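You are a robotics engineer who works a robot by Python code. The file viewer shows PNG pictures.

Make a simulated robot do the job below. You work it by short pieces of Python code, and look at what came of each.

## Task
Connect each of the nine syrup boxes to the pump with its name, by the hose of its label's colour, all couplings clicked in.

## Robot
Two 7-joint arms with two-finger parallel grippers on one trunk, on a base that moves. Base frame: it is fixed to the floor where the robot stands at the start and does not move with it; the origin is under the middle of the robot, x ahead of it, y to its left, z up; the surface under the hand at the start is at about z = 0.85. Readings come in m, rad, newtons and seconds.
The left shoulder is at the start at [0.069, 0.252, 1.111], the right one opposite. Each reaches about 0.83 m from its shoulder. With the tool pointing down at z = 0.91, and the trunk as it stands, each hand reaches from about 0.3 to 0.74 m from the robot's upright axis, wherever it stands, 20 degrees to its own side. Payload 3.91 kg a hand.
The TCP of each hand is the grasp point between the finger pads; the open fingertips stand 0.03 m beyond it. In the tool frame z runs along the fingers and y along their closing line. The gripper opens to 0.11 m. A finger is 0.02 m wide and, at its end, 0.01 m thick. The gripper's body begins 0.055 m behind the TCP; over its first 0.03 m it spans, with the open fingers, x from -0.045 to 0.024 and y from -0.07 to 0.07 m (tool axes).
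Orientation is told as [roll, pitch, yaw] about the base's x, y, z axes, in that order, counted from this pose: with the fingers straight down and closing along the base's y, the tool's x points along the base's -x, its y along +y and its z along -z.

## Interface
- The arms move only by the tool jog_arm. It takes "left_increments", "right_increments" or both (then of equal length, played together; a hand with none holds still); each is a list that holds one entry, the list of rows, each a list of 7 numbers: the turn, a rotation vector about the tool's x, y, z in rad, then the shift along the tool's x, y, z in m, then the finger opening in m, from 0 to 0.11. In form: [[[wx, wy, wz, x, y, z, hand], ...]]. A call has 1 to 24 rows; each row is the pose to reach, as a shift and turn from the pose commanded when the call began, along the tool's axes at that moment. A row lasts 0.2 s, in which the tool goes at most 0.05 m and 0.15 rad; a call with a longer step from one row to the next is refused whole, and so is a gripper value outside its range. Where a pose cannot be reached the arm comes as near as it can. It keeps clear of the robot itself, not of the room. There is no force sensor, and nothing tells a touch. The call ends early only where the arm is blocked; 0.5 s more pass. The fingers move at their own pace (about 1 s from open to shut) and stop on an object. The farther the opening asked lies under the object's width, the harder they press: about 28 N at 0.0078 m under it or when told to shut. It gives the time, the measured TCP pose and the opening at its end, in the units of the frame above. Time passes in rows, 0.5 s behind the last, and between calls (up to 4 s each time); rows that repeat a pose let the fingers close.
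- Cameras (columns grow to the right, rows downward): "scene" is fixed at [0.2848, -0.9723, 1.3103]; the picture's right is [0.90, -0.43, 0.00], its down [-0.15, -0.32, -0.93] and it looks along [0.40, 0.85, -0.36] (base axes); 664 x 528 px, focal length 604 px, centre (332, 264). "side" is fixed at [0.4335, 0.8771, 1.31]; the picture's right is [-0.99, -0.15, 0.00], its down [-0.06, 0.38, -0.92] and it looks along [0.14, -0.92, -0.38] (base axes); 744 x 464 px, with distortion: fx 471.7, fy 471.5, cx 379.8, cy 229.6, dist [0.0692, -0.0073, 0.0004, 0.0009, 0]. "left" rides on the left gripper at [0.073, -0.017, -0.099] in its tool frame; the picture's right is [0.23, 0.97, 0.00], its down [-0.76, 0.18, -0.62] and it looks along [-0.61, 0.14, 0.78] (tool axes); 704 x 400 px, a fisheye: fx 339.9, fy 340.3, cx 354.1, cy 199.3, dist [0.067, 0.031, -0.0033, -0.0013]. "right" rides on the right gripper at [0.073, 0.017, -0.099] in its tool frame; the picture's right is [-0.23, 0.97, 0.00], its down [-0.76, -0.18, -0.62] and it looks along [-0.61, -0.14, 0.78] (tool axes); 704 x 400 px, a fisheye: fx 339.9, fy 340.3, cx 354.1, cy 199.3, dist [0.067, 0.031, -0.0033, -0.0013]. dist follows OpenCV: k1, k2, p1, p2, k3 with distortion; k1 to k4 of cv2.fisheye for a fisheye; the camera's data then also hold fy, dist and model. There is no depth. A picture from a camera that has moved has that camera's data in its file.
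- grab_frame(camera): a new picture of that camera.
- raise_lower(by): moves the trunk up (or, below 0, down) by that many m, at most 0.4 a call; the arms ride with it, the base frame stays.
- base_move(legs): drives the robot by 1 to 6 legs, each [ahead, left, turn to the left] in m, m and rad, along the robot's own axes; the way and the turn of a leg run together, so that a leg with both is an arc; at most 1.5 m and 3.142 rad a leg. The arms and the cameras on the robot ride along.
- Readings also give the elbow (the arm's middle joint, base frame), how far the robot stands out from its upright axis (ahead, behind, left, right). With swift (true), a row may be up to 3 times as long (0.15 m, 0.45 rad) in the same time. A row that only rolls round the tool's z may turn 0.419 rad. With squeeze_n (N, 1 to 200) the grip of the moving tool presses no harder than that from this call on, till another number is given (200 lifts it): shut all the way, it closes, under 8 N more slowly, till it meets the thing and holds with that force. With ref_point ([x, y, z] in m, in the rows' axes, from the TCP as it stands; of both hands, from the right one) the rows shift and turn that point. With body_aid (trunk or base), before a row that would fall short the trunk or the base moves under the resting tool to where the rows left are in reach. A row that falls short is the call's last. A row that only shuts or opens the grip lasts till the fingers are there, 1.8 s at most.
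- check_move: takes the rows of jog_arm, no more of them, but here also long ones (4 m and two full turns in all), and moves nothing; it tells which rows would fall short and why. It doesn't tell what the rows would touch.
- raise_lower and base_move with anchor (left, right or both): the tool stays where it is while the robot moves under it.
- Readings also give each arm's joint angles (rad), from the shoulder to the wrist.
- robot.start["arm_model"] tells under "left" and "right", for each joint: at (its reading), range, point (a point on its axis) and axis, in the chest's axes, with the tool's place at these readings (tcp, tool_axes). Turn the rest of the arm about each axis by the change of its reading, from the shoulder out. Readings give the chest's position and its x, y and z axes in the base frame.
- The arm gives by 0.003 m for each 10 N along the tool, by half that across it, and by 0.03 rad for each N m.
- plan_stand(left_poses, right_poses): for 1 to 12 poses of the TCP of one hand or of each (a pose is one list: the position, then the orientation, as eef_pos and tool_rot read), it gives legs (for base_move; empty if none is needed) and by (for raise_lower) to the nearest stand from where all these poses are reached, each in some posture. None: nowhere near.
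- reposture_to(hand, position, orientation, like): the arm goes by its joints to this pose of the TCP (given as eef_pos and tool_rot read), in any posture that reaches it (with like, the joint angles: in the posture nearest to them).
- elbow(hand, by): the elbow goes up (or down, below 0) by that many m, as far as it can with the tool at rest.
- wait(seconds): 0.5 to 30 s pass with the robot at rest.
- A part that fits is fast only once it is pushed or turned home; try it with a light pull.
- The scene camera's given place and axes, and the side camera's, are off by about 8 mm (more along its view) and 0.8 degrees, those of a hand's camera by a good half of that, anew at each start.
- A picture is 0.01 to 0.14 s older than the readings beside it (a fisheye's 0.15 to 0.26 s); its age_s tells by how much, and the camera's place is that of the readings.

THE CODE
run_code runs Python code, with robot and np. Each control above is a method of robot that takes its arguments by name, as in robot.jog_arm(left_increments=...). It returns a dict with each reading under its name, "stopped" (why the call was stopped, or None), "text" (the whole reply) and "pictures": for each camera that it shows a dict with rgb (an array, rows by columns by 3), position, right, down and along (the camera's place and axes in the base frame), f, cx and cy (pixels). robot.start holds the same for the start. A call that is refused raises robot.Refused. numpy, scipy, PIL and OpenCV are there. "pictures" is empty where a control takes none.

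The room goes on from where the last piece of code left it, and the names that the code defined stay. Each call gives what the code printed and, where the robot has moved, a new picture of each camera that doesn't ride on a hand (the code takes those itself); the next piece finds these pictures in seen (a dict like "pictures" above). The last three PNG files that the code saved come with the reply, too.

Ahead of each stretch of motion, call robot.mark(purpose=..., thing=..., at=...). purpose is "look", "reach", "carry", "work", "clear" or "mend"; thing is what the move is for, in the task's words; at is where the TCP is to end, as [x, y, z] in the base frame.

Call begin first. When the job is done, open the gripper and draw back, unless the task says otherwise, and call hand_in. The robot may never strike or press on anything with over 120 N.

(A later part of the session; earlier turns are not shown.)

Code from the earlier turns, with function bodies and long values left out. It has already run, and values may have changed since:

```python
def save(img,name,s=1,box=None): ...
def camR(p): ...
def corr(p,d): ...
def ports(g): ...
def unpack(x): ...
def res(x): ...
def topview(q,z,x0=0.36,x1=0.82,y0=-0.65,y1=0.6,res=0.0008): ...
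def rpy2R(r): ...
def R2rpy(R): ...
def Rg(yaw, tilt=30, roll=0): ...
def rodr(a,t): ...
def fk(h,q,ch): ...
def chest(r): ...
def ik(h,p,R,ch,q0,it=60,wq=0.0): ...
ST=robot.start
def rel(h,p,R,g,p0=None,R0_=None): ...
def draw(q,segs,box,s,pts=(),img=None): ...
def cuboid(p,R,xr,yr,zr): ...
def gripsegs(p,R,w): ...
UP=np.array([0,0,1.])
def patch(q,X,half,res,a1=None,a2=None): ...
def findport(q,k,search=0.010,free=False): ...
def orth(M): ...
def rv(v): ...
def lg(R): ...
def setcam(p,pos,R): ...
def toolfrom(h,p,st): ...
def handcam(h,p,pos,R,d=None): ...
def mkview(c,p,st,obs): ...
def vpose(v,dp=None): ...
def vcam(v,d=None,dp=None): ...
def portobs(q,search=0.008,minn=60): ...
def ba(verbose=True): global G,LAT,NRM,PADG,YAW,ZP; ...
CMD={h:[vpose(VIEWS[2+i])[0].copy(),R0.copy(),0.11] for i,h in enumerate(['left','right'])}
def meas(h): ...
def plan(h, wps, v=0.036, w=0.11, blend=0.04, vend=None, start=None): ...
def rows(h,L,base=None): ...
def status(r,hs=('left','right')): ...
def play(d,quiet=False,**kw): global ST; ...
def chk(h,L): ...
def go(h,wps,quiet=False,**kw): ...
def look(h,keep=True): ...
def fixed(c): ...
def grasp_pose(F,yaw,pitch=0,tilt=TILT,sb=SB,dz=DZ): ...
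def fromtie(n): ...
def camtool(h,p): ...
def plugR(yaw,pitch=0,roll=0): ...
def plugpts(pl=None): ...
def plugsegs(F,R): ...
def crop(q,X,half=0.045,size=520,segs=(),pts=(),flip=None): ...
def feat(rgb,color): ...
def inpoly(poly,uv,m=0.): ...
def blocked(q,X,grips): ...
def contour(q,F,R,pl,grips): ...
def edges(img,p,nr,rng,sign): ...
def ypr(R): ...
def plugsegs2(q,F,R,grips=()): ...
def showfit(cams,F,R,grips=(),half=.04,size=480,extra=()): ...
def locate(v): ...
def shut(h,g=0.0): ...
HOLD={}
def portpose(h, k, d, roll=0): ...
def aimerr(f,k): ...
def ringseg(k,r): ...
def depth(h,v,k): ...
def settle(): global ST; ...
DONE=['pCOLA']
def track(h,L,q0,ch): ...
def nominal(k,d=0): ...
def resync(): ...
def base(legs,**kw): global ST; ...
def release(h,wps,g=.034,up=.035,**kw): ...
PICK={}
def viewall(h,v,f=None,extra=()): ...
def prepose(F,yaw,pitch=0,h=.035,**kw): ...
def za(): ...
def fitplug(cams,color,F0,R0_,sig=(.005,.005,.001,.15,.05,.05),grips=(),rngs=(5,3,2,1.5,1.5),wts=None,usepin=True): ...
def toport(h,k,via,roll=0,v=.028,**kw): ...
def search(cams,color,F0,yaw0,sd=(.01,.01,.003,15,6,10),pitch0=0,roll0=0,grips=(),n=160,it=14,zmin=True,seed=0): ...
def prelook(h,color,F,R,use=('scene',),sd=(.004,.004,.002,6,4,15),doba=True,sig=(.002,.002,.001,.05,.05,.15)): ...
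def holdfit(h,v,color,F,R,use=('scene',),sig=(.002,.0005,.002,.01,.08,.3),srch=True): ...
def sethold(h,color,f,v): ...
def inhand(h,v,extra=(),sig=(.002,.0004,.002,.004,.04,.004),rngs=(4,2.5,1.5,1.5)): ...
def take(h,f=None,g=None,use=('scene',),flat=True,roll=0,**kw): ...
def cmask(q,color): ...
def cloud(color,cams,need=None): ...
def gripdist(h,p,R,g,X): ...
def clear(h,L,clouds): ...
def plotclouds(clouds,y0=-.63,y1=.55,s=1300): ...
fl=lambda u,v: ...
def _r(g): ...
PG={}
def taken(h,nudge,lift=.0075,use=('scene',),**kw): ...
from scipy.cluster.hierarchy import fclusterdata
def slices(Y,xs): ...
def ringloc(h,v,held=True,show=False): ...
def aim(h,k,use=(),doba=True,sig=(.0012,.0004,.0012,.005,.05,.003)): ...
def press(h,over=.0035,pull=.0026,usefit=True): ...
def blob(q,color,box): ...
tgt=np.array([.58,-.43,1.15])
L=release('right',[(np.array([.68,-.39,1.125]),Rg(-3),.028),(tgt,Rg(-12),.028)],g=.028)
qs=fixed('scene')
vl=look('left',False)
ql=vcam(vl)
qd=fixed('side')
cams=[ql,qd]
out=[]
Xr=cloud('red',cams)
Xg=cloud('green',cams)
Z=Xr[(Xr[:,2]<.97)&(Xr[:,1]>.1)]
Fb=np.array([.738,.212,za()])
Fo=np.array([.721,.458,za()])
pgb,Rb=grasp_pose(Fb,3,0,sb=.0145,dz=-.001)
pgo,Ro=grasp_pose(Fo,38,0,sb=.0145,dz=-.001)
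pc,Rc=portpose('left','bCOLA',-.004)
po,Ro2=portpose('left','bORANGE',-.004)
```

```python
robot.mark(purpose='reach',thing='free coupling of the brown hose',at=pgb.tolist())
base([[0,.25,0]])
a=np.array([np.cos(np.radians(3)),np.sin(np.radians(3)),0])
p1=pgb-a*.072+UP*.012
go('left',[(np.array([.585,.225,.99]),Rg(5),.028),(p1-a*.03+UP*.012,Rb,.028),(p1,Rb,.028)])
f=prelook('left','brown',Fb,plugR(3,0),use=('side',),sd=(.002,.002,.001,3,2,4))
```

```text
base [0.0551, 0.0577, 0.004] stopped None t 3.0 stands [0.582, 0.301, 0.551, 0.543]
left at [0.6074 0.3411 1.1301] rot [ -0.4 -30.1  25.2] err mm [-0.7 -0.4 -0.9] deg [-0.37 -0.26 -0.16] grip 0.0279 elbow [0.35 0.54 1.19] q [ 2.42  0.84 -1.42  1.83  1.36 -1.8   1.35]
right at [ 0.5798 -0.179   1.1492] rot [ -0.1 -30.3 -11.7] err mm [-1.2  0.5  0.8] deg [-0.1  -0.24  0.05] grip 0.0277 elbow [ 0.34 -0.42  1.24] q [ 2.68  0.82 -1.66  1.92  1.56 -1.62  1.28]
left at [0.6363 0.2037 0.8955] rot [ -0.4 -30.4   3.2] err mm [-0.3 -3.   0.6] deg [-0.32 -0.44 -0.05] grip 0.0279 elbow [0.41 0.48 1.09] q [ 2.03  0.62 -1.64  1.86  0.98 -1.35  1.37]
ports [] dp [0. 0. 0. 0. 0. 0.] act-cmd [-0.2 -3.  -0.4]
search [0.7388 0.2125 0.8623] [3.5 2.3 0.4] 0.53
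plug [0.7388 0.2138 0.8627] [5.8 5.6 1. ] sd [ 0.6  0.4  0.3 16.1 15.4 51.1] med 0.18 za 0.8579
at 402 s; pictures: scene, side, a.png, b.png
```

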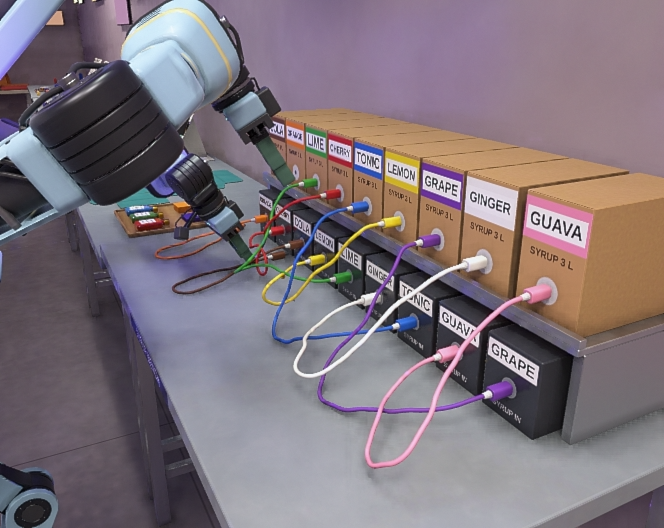

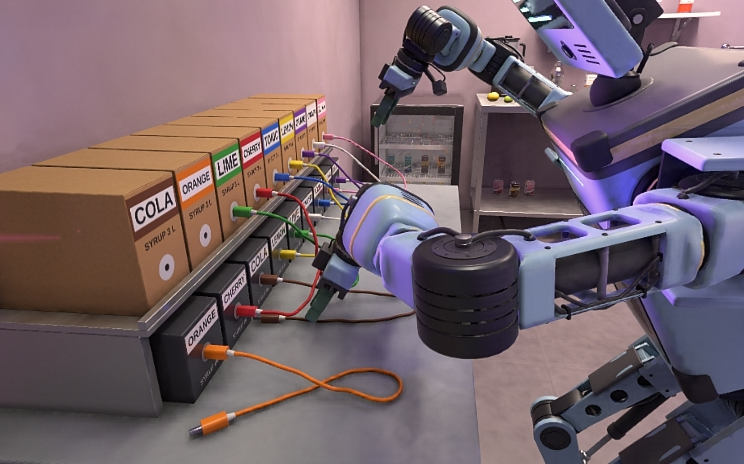

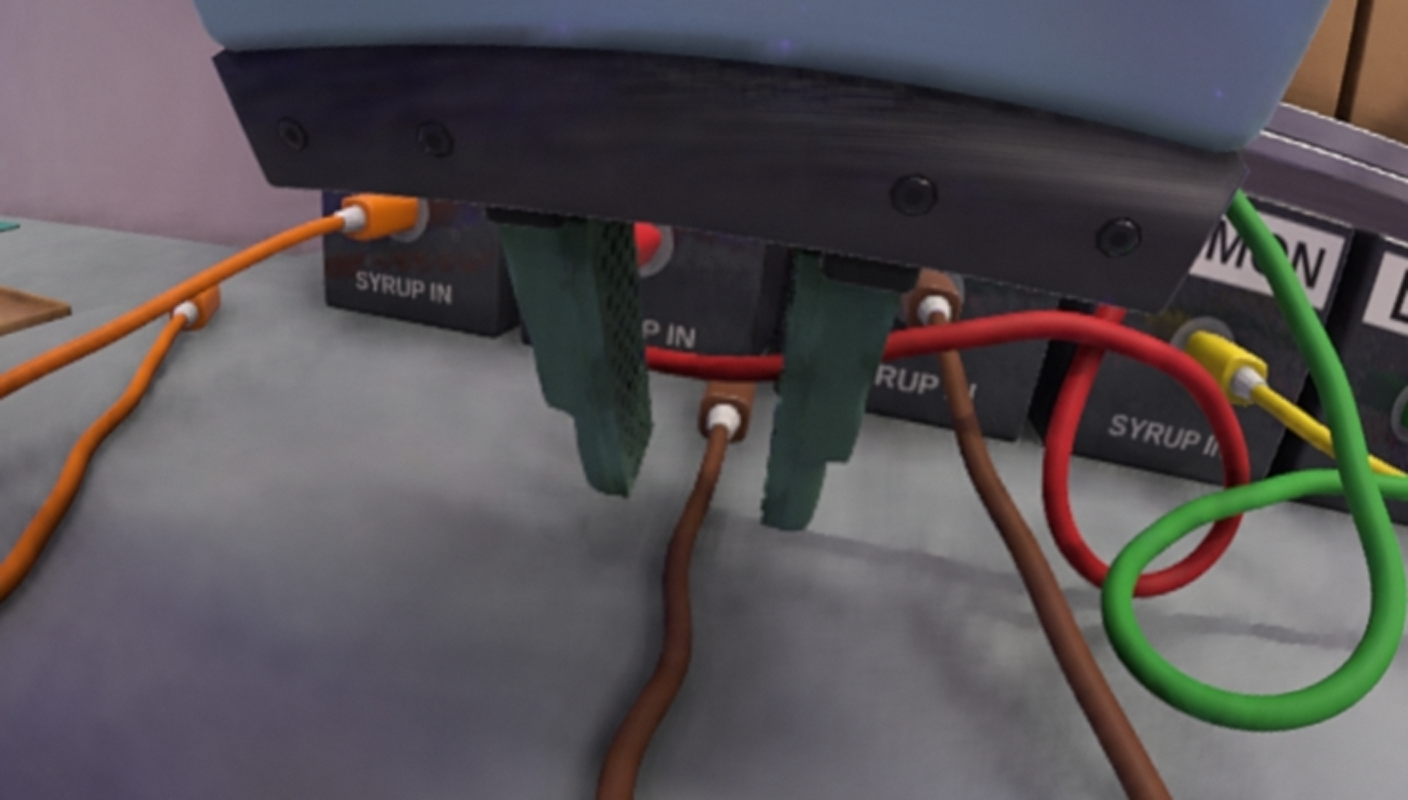

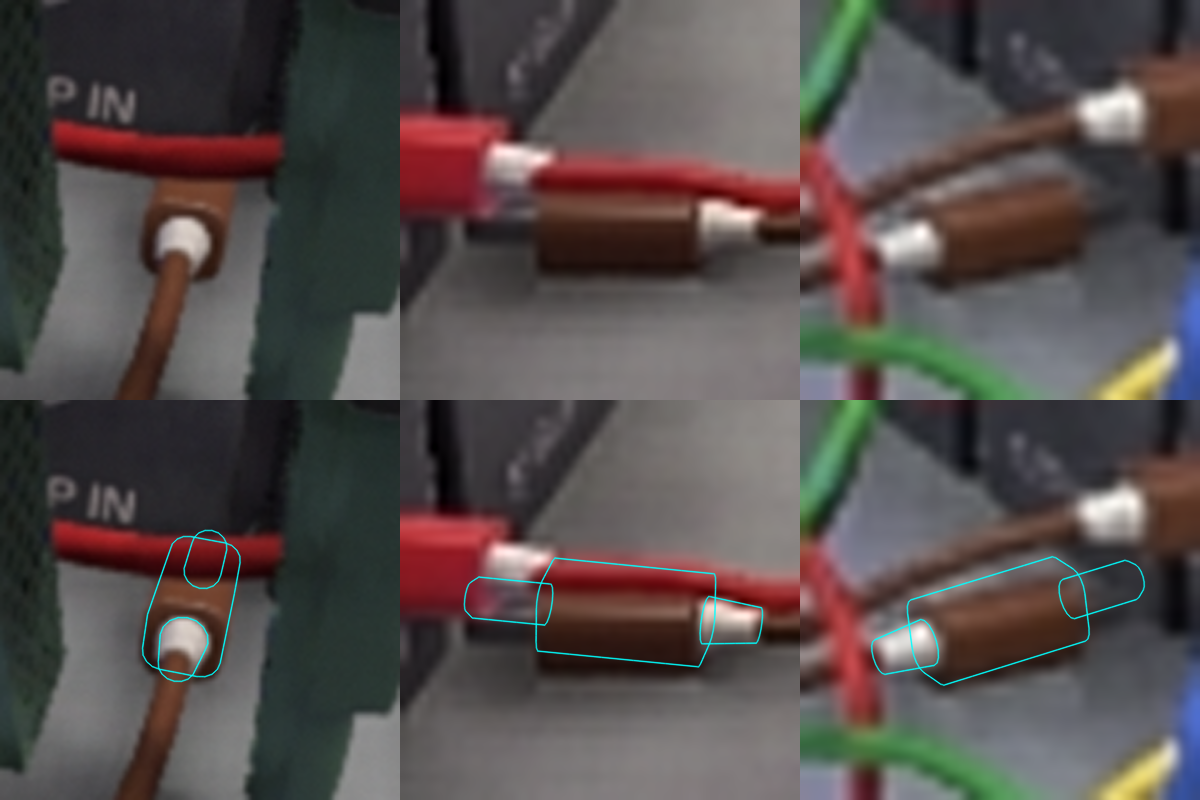

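```python
v=PICK['left']['v']; ringloc('left',v,held=False); print('dp',(v['dp']*1e3).round(1),'act-cmd',((vpose(v)[0]-CMD['left'][0])*1e3).round(1))
gr=[(*vpose(v),ST['left_grip_width'])]; cams=[vcam(v),fixed('scene'),fixed('side')]
for cs in (cams[:2],cams):
    f=fitplug(cs,'brown',np.array([.7385,.212,za()]),plugR(3,0),grips=gr,sig=(.002,.002,.0002,.05,.003,.02),rngs=(2,1.5,1.5,1.5))
    print(f['F'],ypr(f['R']),(f['sd']*1e3).round(1),f['med'])
    if len(cs)==2: fb=f
viewall('left',v,fb)
print(ST['text'][:1500])
```

```text
rings [('pCHERRY', 11)] tip moved [-0.19  0.47 -0.4 ] bias 0.02 med 0.11
dp [-0.2  0.5 -0.4 -0.   0.1  0.1] act-cmd [-0.4 -2.5 -0.8]
[0.7406 0.2146 0.8581] [ 5.5 -0.  -0.1] [ 0.7  0.3  0.2 12.2  3.  19. ] 0.1366985014996686
[0.7398 0.2145 0.8583] [ 5.4 -0.1 -0.2] [ 0.6  0.3  0.2 12.   2.9 19. ] 0.16259359498550632
clock: 401.8
left_eef_pos: [0.6361, 0.2038, 0.8953]
left_tool_rot: [-0.009, -0.531, 0.055]
left_grip_width: 0.0279
left_joint angles: [2.033, 0.623, -1.642, 1.864, 0.981, -1.351, 1.375]
left_elbow: [0.4138, 0.4833, 1.0855]
right_eef_pos: [0.5795, -0.1774, 1.1515]
right_tool_rot: [-0.003, -0.529, -0.205]
right_grip_width: 0.0277
right_joint angles: [2.684, 0.824, -1.651, 1.922, 1.566, -1.627, 1.279]
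right_elbow: [0.3375, -0.4179, 1.242]
trunk travel left (down, up): [-0.37, 0.144]
robot x, y, heading: [0.0551, 0.058, 0.004]
stands out: [0.604, 0.302, 0.485, 0.543]
chest position: [0.1102, 0.0554, 1.1132]
chest axes: [[0.8703, 0.0053, -0.4926], [-0.0061, 1.0, 0.0], [0.4925, 0.003, 0.8703]]
at 402 s; pictures: a.png, b.png
```

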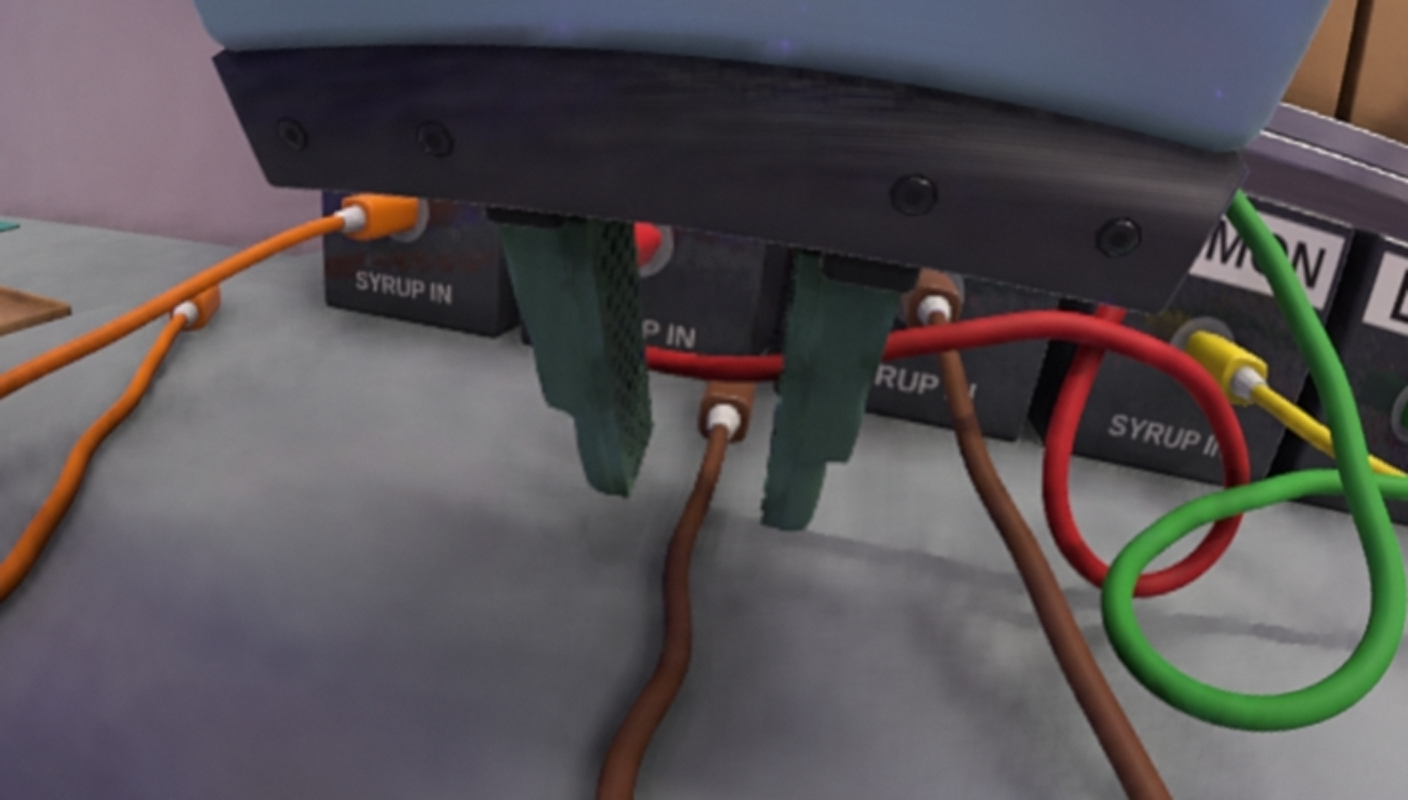

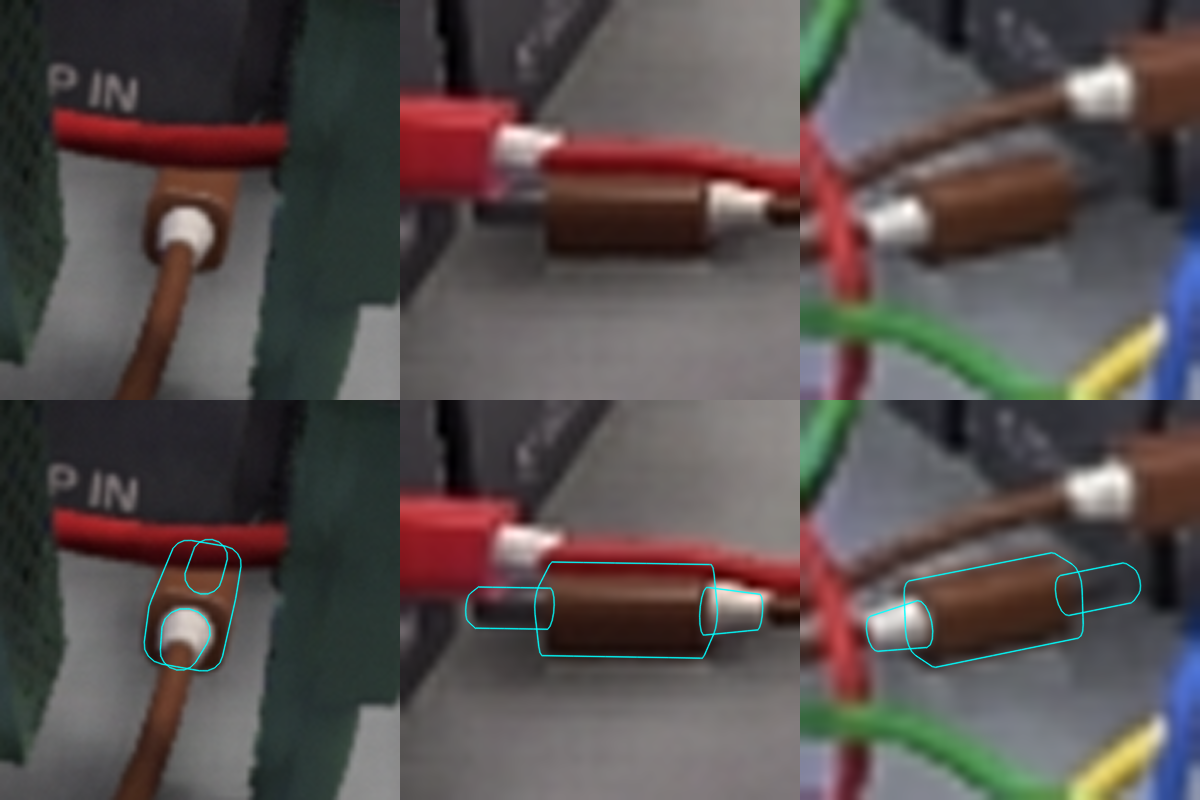

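```python
fb2=dict(fb); fb2['F']=np.array([.7390,.2143,za()]); fb2['R']=plugR(5,0); PICK['left']['f']=fb2
v=take('left',flat=True,dz=-.001,sb=.0145)
```

```text
left at [0.7098 0.2118 0.8833] rot [ -0.3 -30.1   5.3] err mm [-0.2 -2.4 -0.5] deg [-0.28 -0.16  0.16] grip 0.0147 elbow [0.43 0.45 1.08] q [ 2.01  0.52 -1.63  1.53  1.02 -1.25  1.21]
tcp-aim [ 0.2 -0.   0.3] []
plug [0.7408 0.2144 0.858 ] [ 5.1  0.1 -0.3] shift [1.8 0.1 0.1 0.2 2.3 0.9] med 0.19
hold [-14.2   0.1  37.5] tilt 30.0 roll 0
at 404 s; pictures: scene, side, a.png, b.png
```

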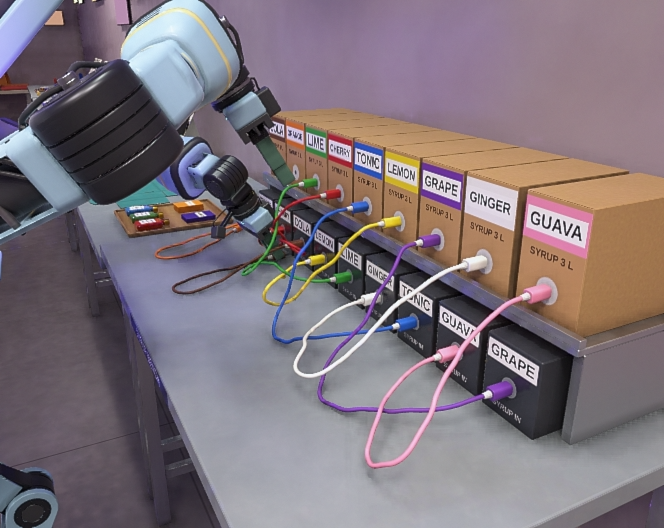

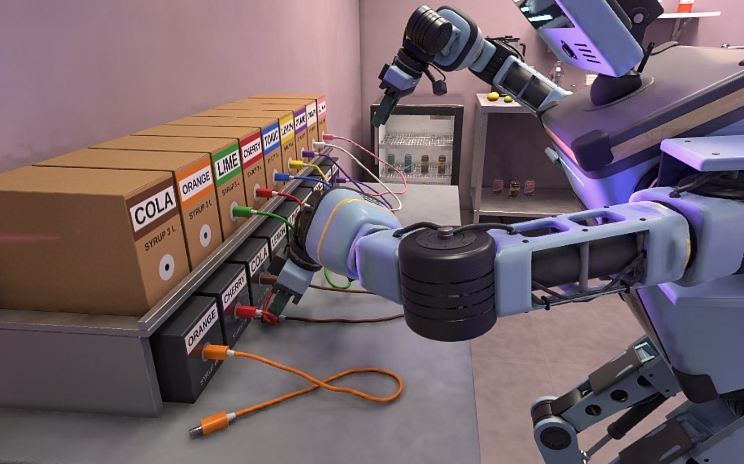

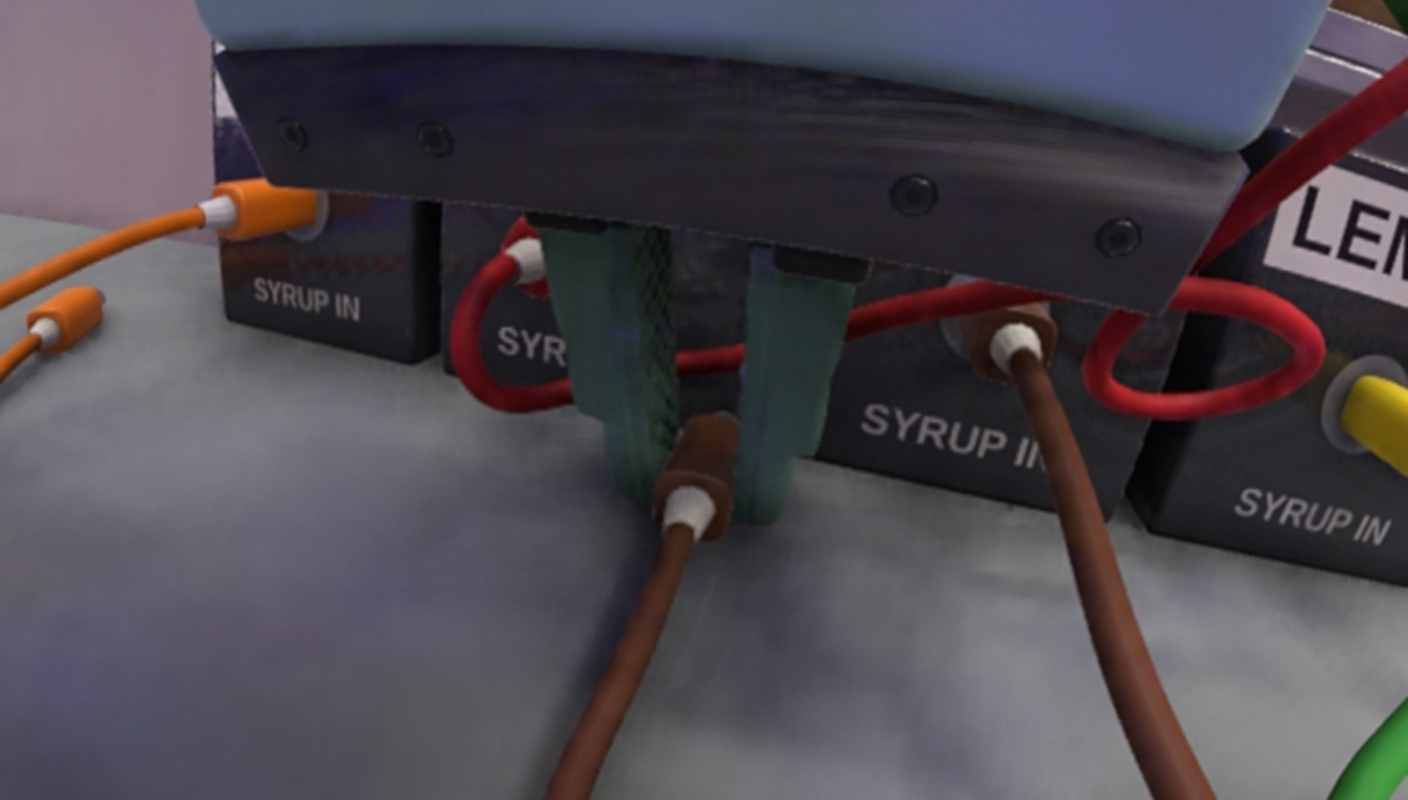

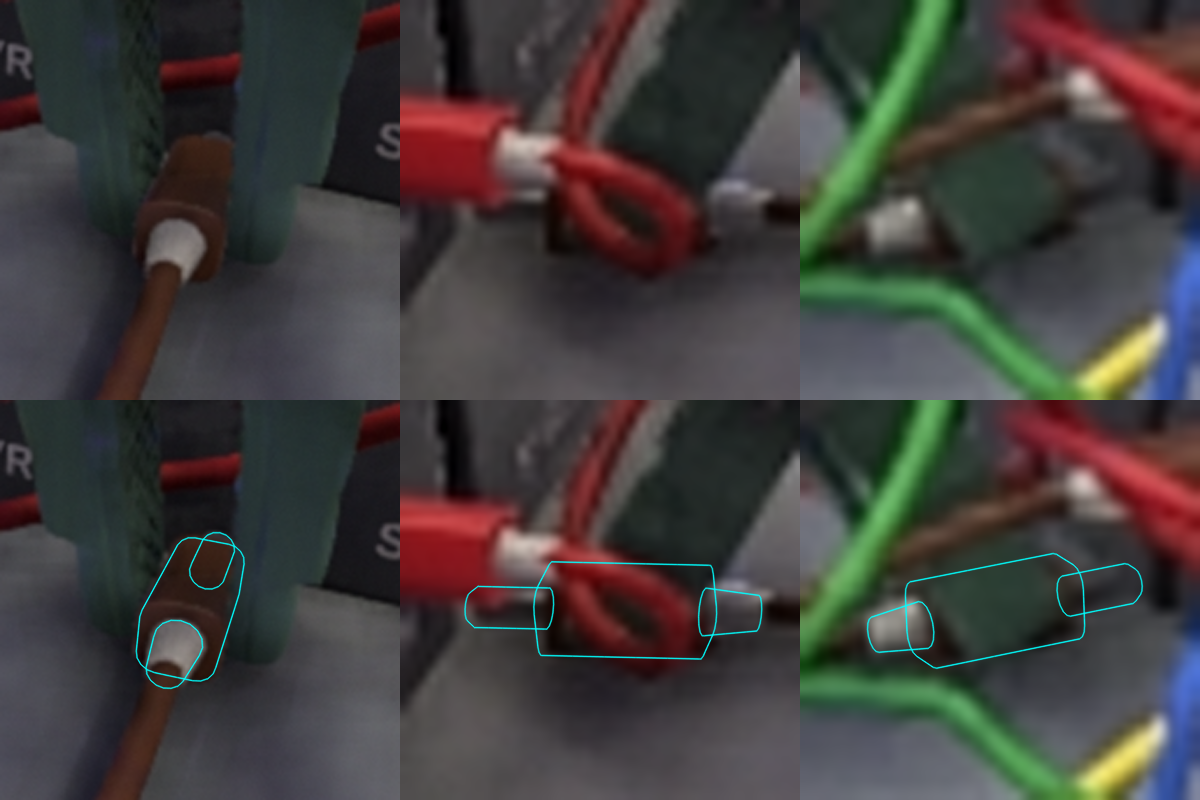

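```python
H=HOLD['left']; H['F']=H['F']-H['R'][:,0]*.0012
pp,Rp=portpose('left','bCOLA',.027)
robot.mark(purpose='carry',thing='brown hose coupling to the COLA box',at=pp.tolist())
p=CMD['left'][0]
toport('left','bCOLA',[(p+[-.035,-.003,.005],Rg(5),0),(np.array([.60,.225,.895]),Rg(8),0),(np.array([.595,.29,.99]),Rg(10),0),(np.array([.645,.36,1.065]),Rg(3),0)],v=.026,blend=.03)
f=aim('left','bCOLA',use=('side',))
```

```text
left at [0.7317 0.3633 1.0547] rot [ -0.5 -30.3   1. ] err mm [-0.5 -3.1 -1.2] deg [-0.39 -0.27 -0.18] grip 0.0147 elbow [0.38 0.52 1.15] q [ 2.22  0.78 -1.45  1.42  1.32 -1.38  0.66]
rings [('pORANGE', 13), ('bCOLA', 9), ('bORANGE', 48), ('bLIME', 30)] tip moved [-0.29  0.13  0.18] bias 0.02 med 0.08
ports ['bORANGE'] dp [-0.3  0.7 -0.4  0.2  0.   0.2] act-cmd [-1.2 -2.  -2.4]
aim by hold [-14.5  -2.2  -2.3] by fit [-14.6  -2.2  -1.3] [ 0.9  0.6 -0.3] shift [-0.1 -0.   0.9  1.6  8.5 -0.2] bias [0.1 0.6 0.2 0. ] med 0.13
at 409 s; pictures: scene, side, a.png, b.png
```

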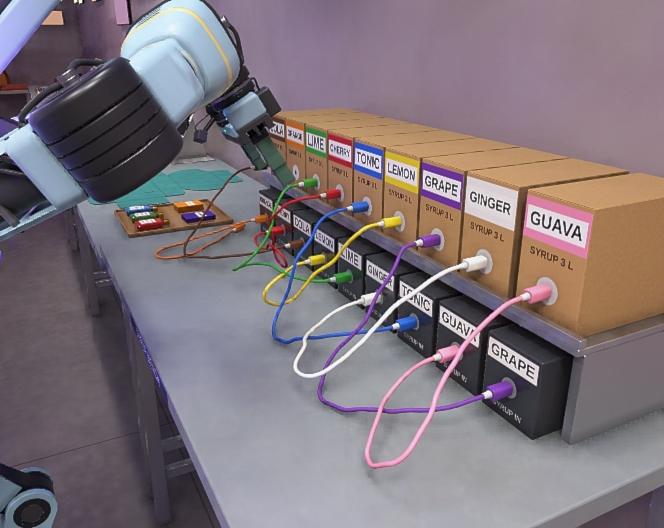

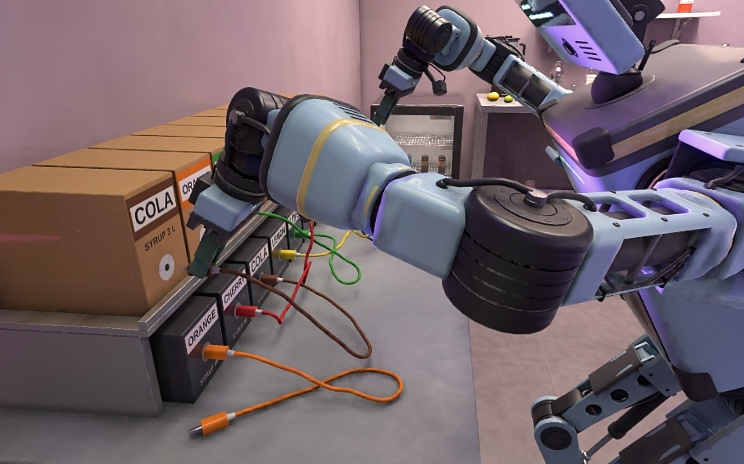

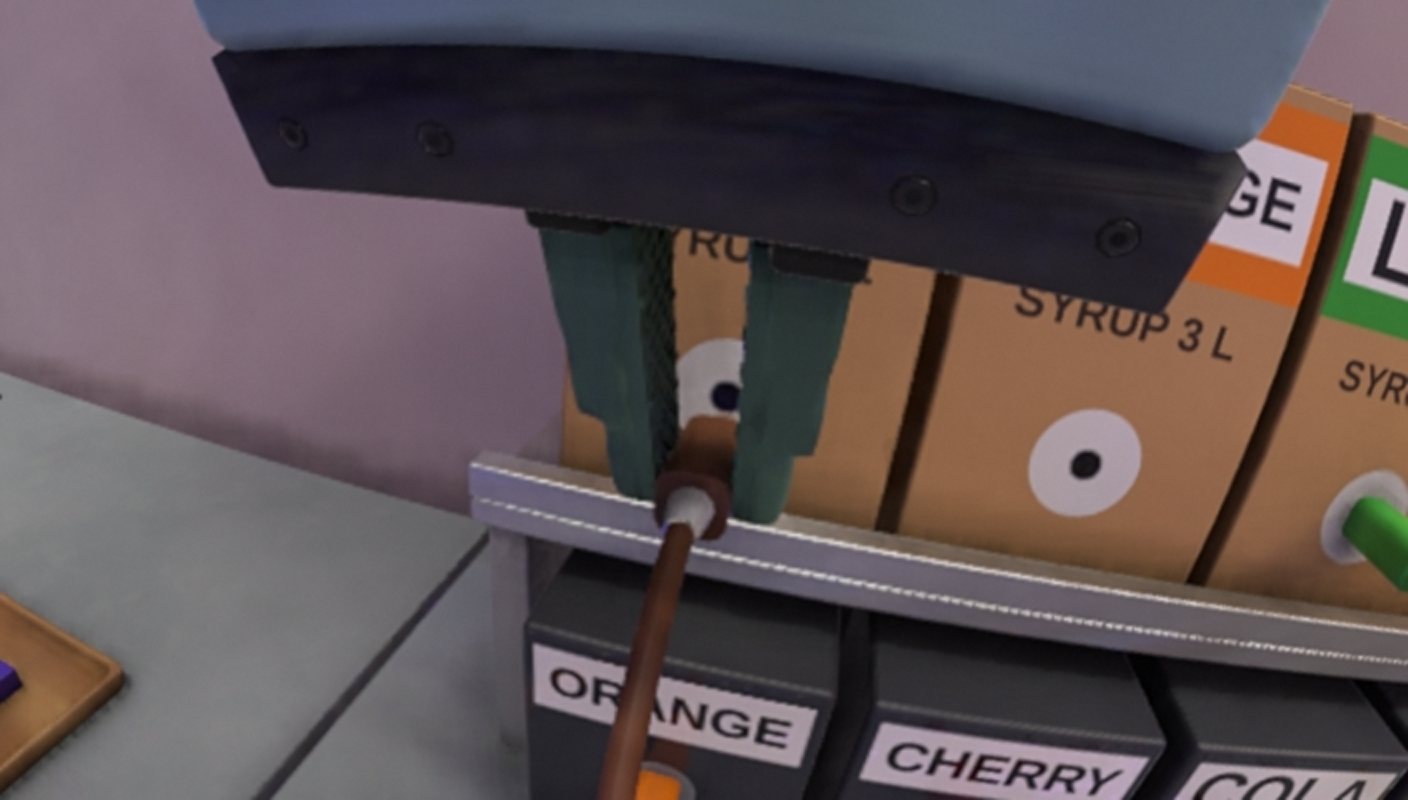

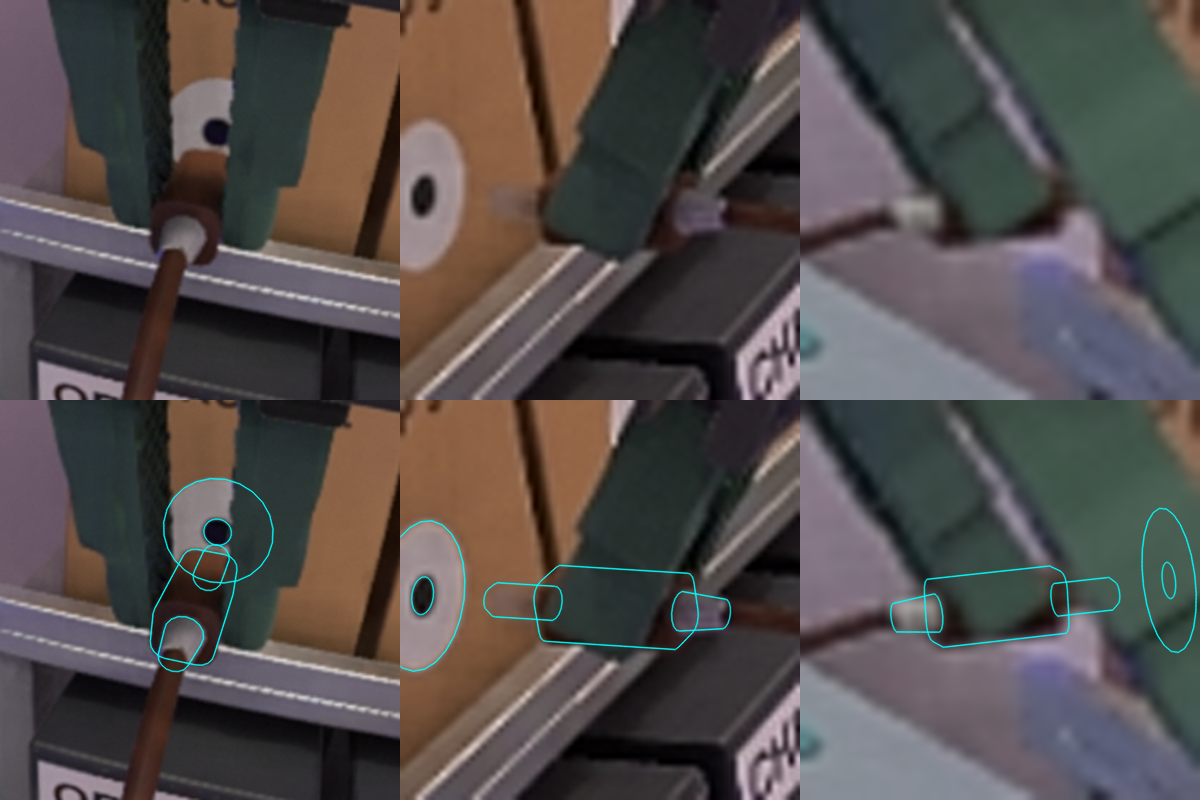

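```python
ok=press('left'); print(ok)
```

```text
hold [-13.6   0.   36.1] tilt 29.5 roll 0
pressed: reading from seat [0.3 0.4 0.4]
rings [('bCOLA', 7), ('bORANGE', 48), ('bLIME', 14)] tip moved [ 0.01 -0.05  0.08] bias 0.01 med 0.07
pulled by 2.6: reading [ 0.   0.4 -0.1] face by ports [-0.  -0.2 -0.1] ['bORANGE'] slip [-0.2  0.  -0.1  0.1 -5.6 -0.1] grip 0.0146
True
at 413 s; pictures: scene, side, b.png
```

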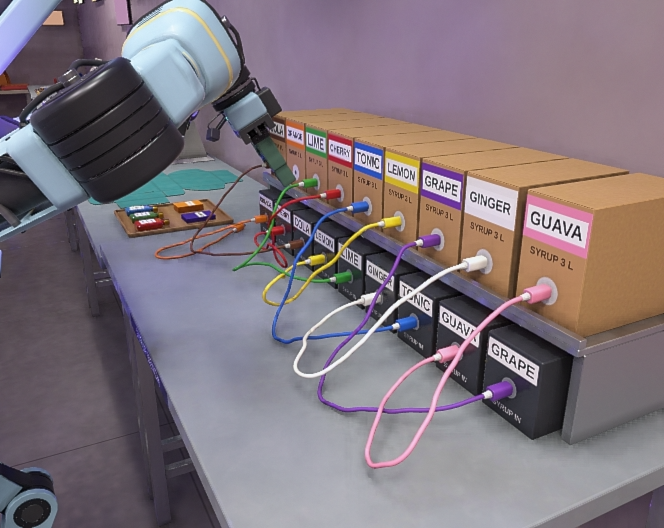

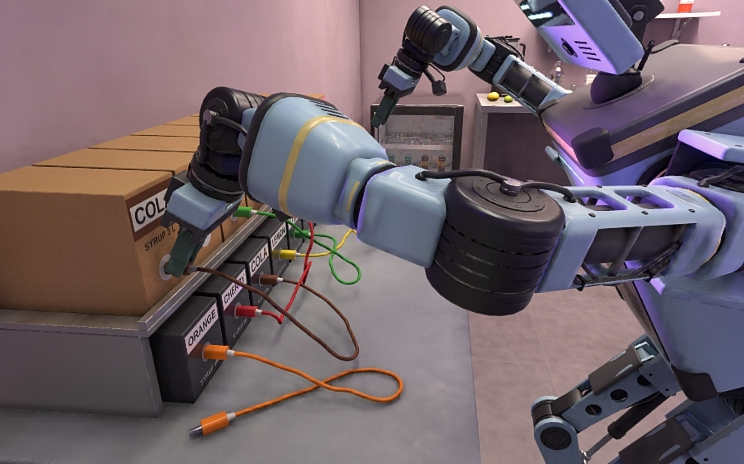

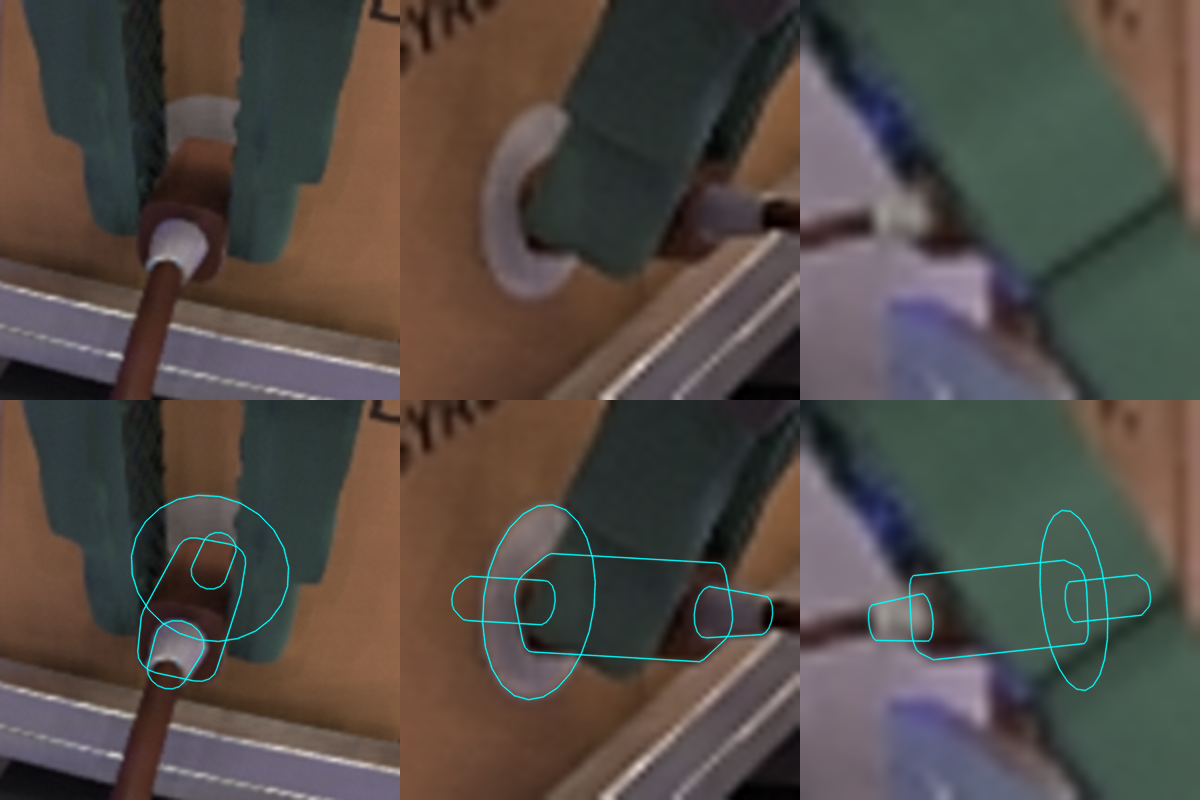

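```python
DONE.append('bCOLA')
robot.mark(purpose='clear',thing='let go of the brown coupling at the COLA box',at=(CMD['left'][0]-CMD['left'][1][:,2]*.035).tolist())
pre,Rpre=prepose(Fo,38,0,sb=.0145,dz=-.001); o=CMD['left'][0]-meas('left')[0]; o=np.array([0,.002,0])
L=release('left',[(np.array([.70,.405,1.10]),Rg(10),.028),(np.array([.672,.465,1.04]),Rg(28),.028),(np.array([.675,.458,.945]),Rg(38),.028),(pre+o,Rpre,.028)],g=.028,v=.03,blend=.03)
play({'left':L[:4]},True) if False else None
robot.mark(purpose='reach',thing='free coupling of the orange hose',at=pgo.tolist())
play({'left':L})
f=prelook('left','orange',Fo,plugR(38,0),use=('side',),sd=(.002,.002,.001,3,3,5))
```

```text
left at [0.6891 0.4342 0.9158] rot [ -0.3 -30.   37.9] err mm [-0.8 -1.5 -2.1] deg [-0.22 -0.2  -0.3 ] grip 0.0278 elbow [0.36 0.55 1.1 ] q [ 2.07  0.89 -1.62  1.58  1.04 -1.4   1.41]
ports [] dp [0. 0. 0. 0. 0. 0.] act-cmd [-0.4 -1.  -1.3]
search [0.7205 0.4586 0.8586] [39.3 -2.8  0.7] 0.96
plug [0.7209 0.459  0.8587] [39.1 -0.9 -2. ] sd [ 0.3  0.1  0.2  6.4 11.3 32.5] med 0.11 za 0.8579
at 417 s; pictures: scene, side, a.png, b.png
```

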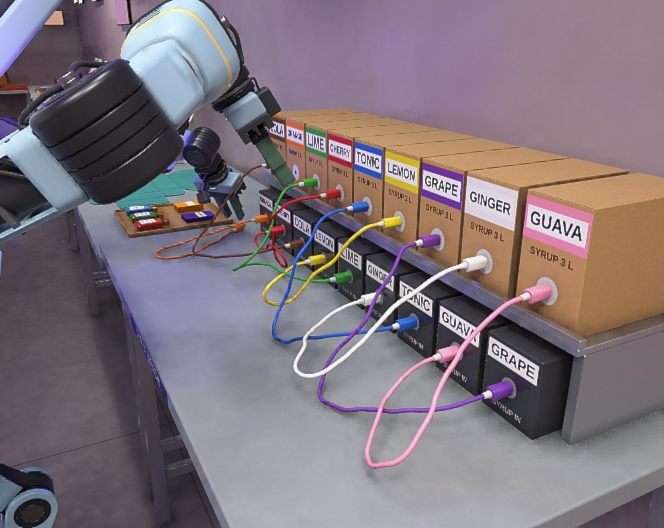

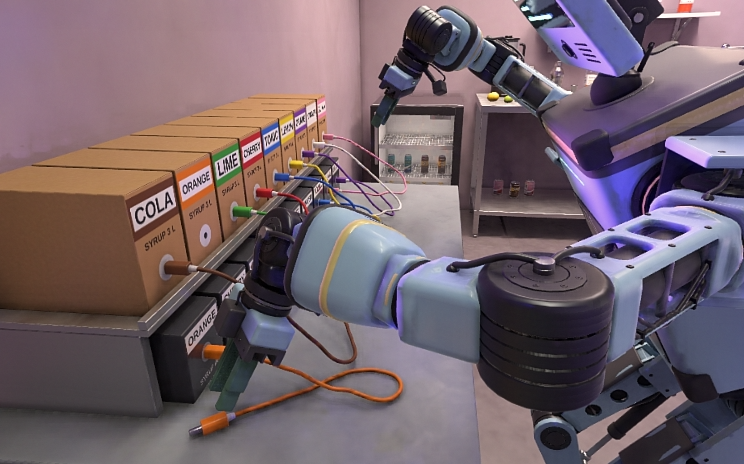

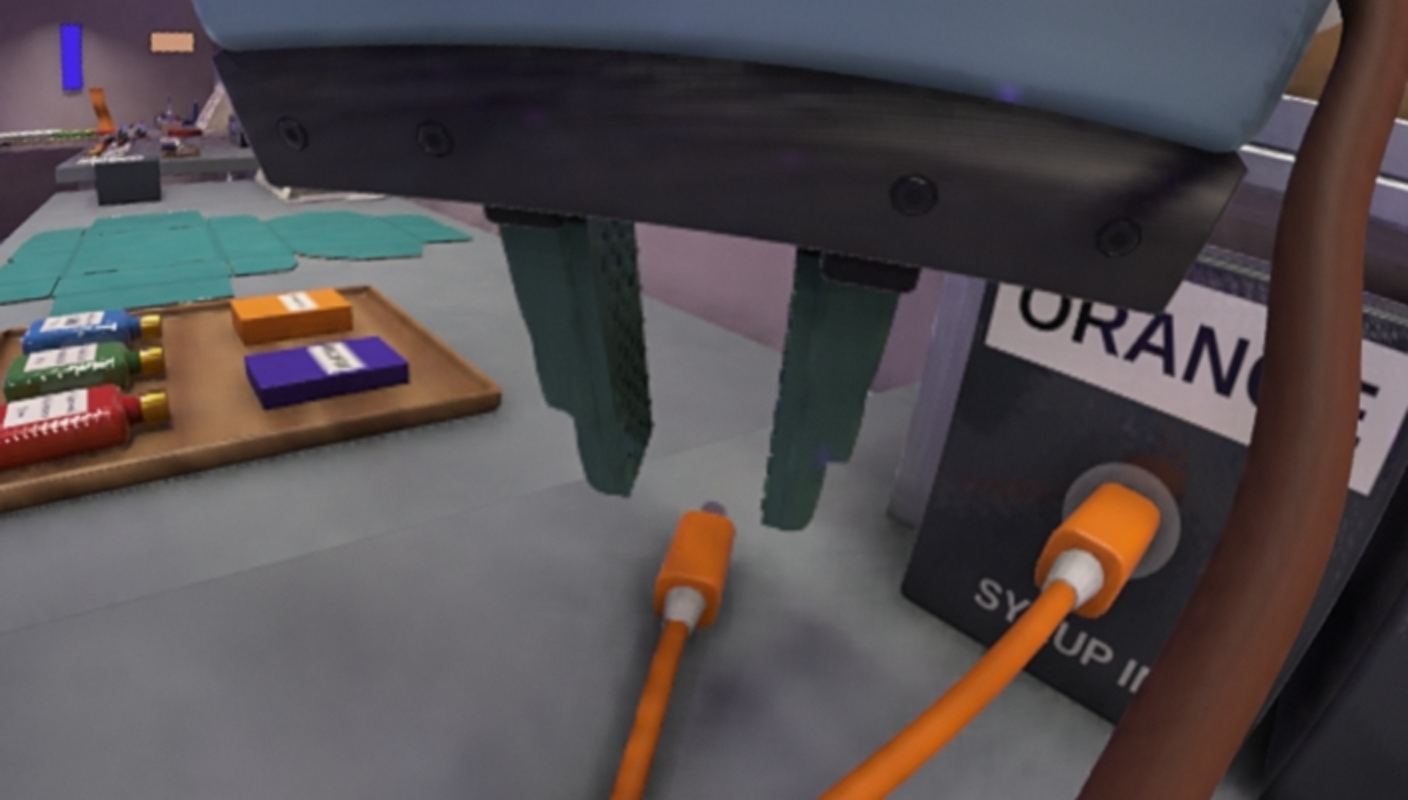

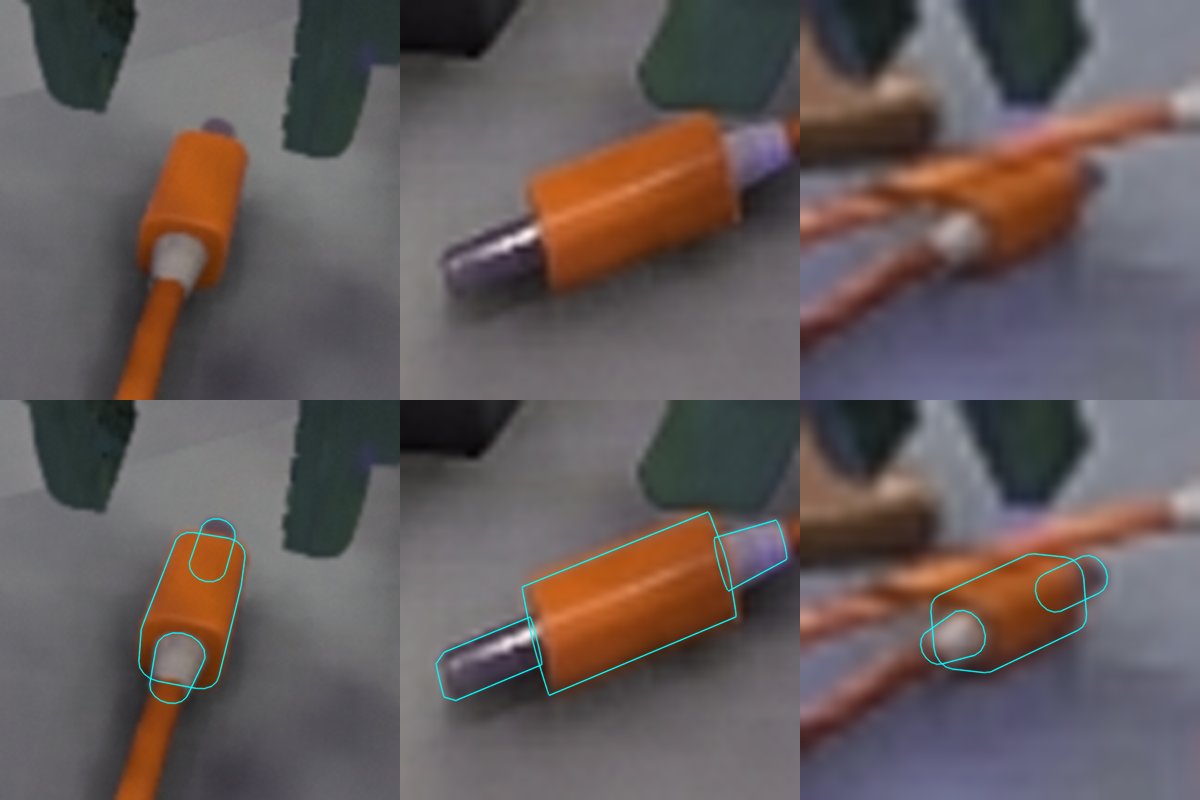

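```python
v=take('left',flat=False,dz=-.001,sb=.0145,use=('side',))
```

```text
left at [0.6984 0.439  0.884 ] rot [ -0.5 -29.9  39.4] err mm [ 0.  -2.4 -1. ] deg [-0.37 -0.18  0.03] grip 0.0152 elbow [0.37 0.54 1.09] q [ 2.    0.86 -1.62  1.51  1.   -1.35  1.43]
tcp-aim [ 0.8 -1.6 -0.5] []
plug [0.7217 0.4569 0.8591] [38.9 -0.9 -0.5] shift [-0.7 -0.3  0.3 -4.8  0.7 -1.8] med 0.22
hold [-13.2  -0.3  35.5] tilt 30.8 roll 0
at 418 s; pictures: scene, side, a.png, b.png
```

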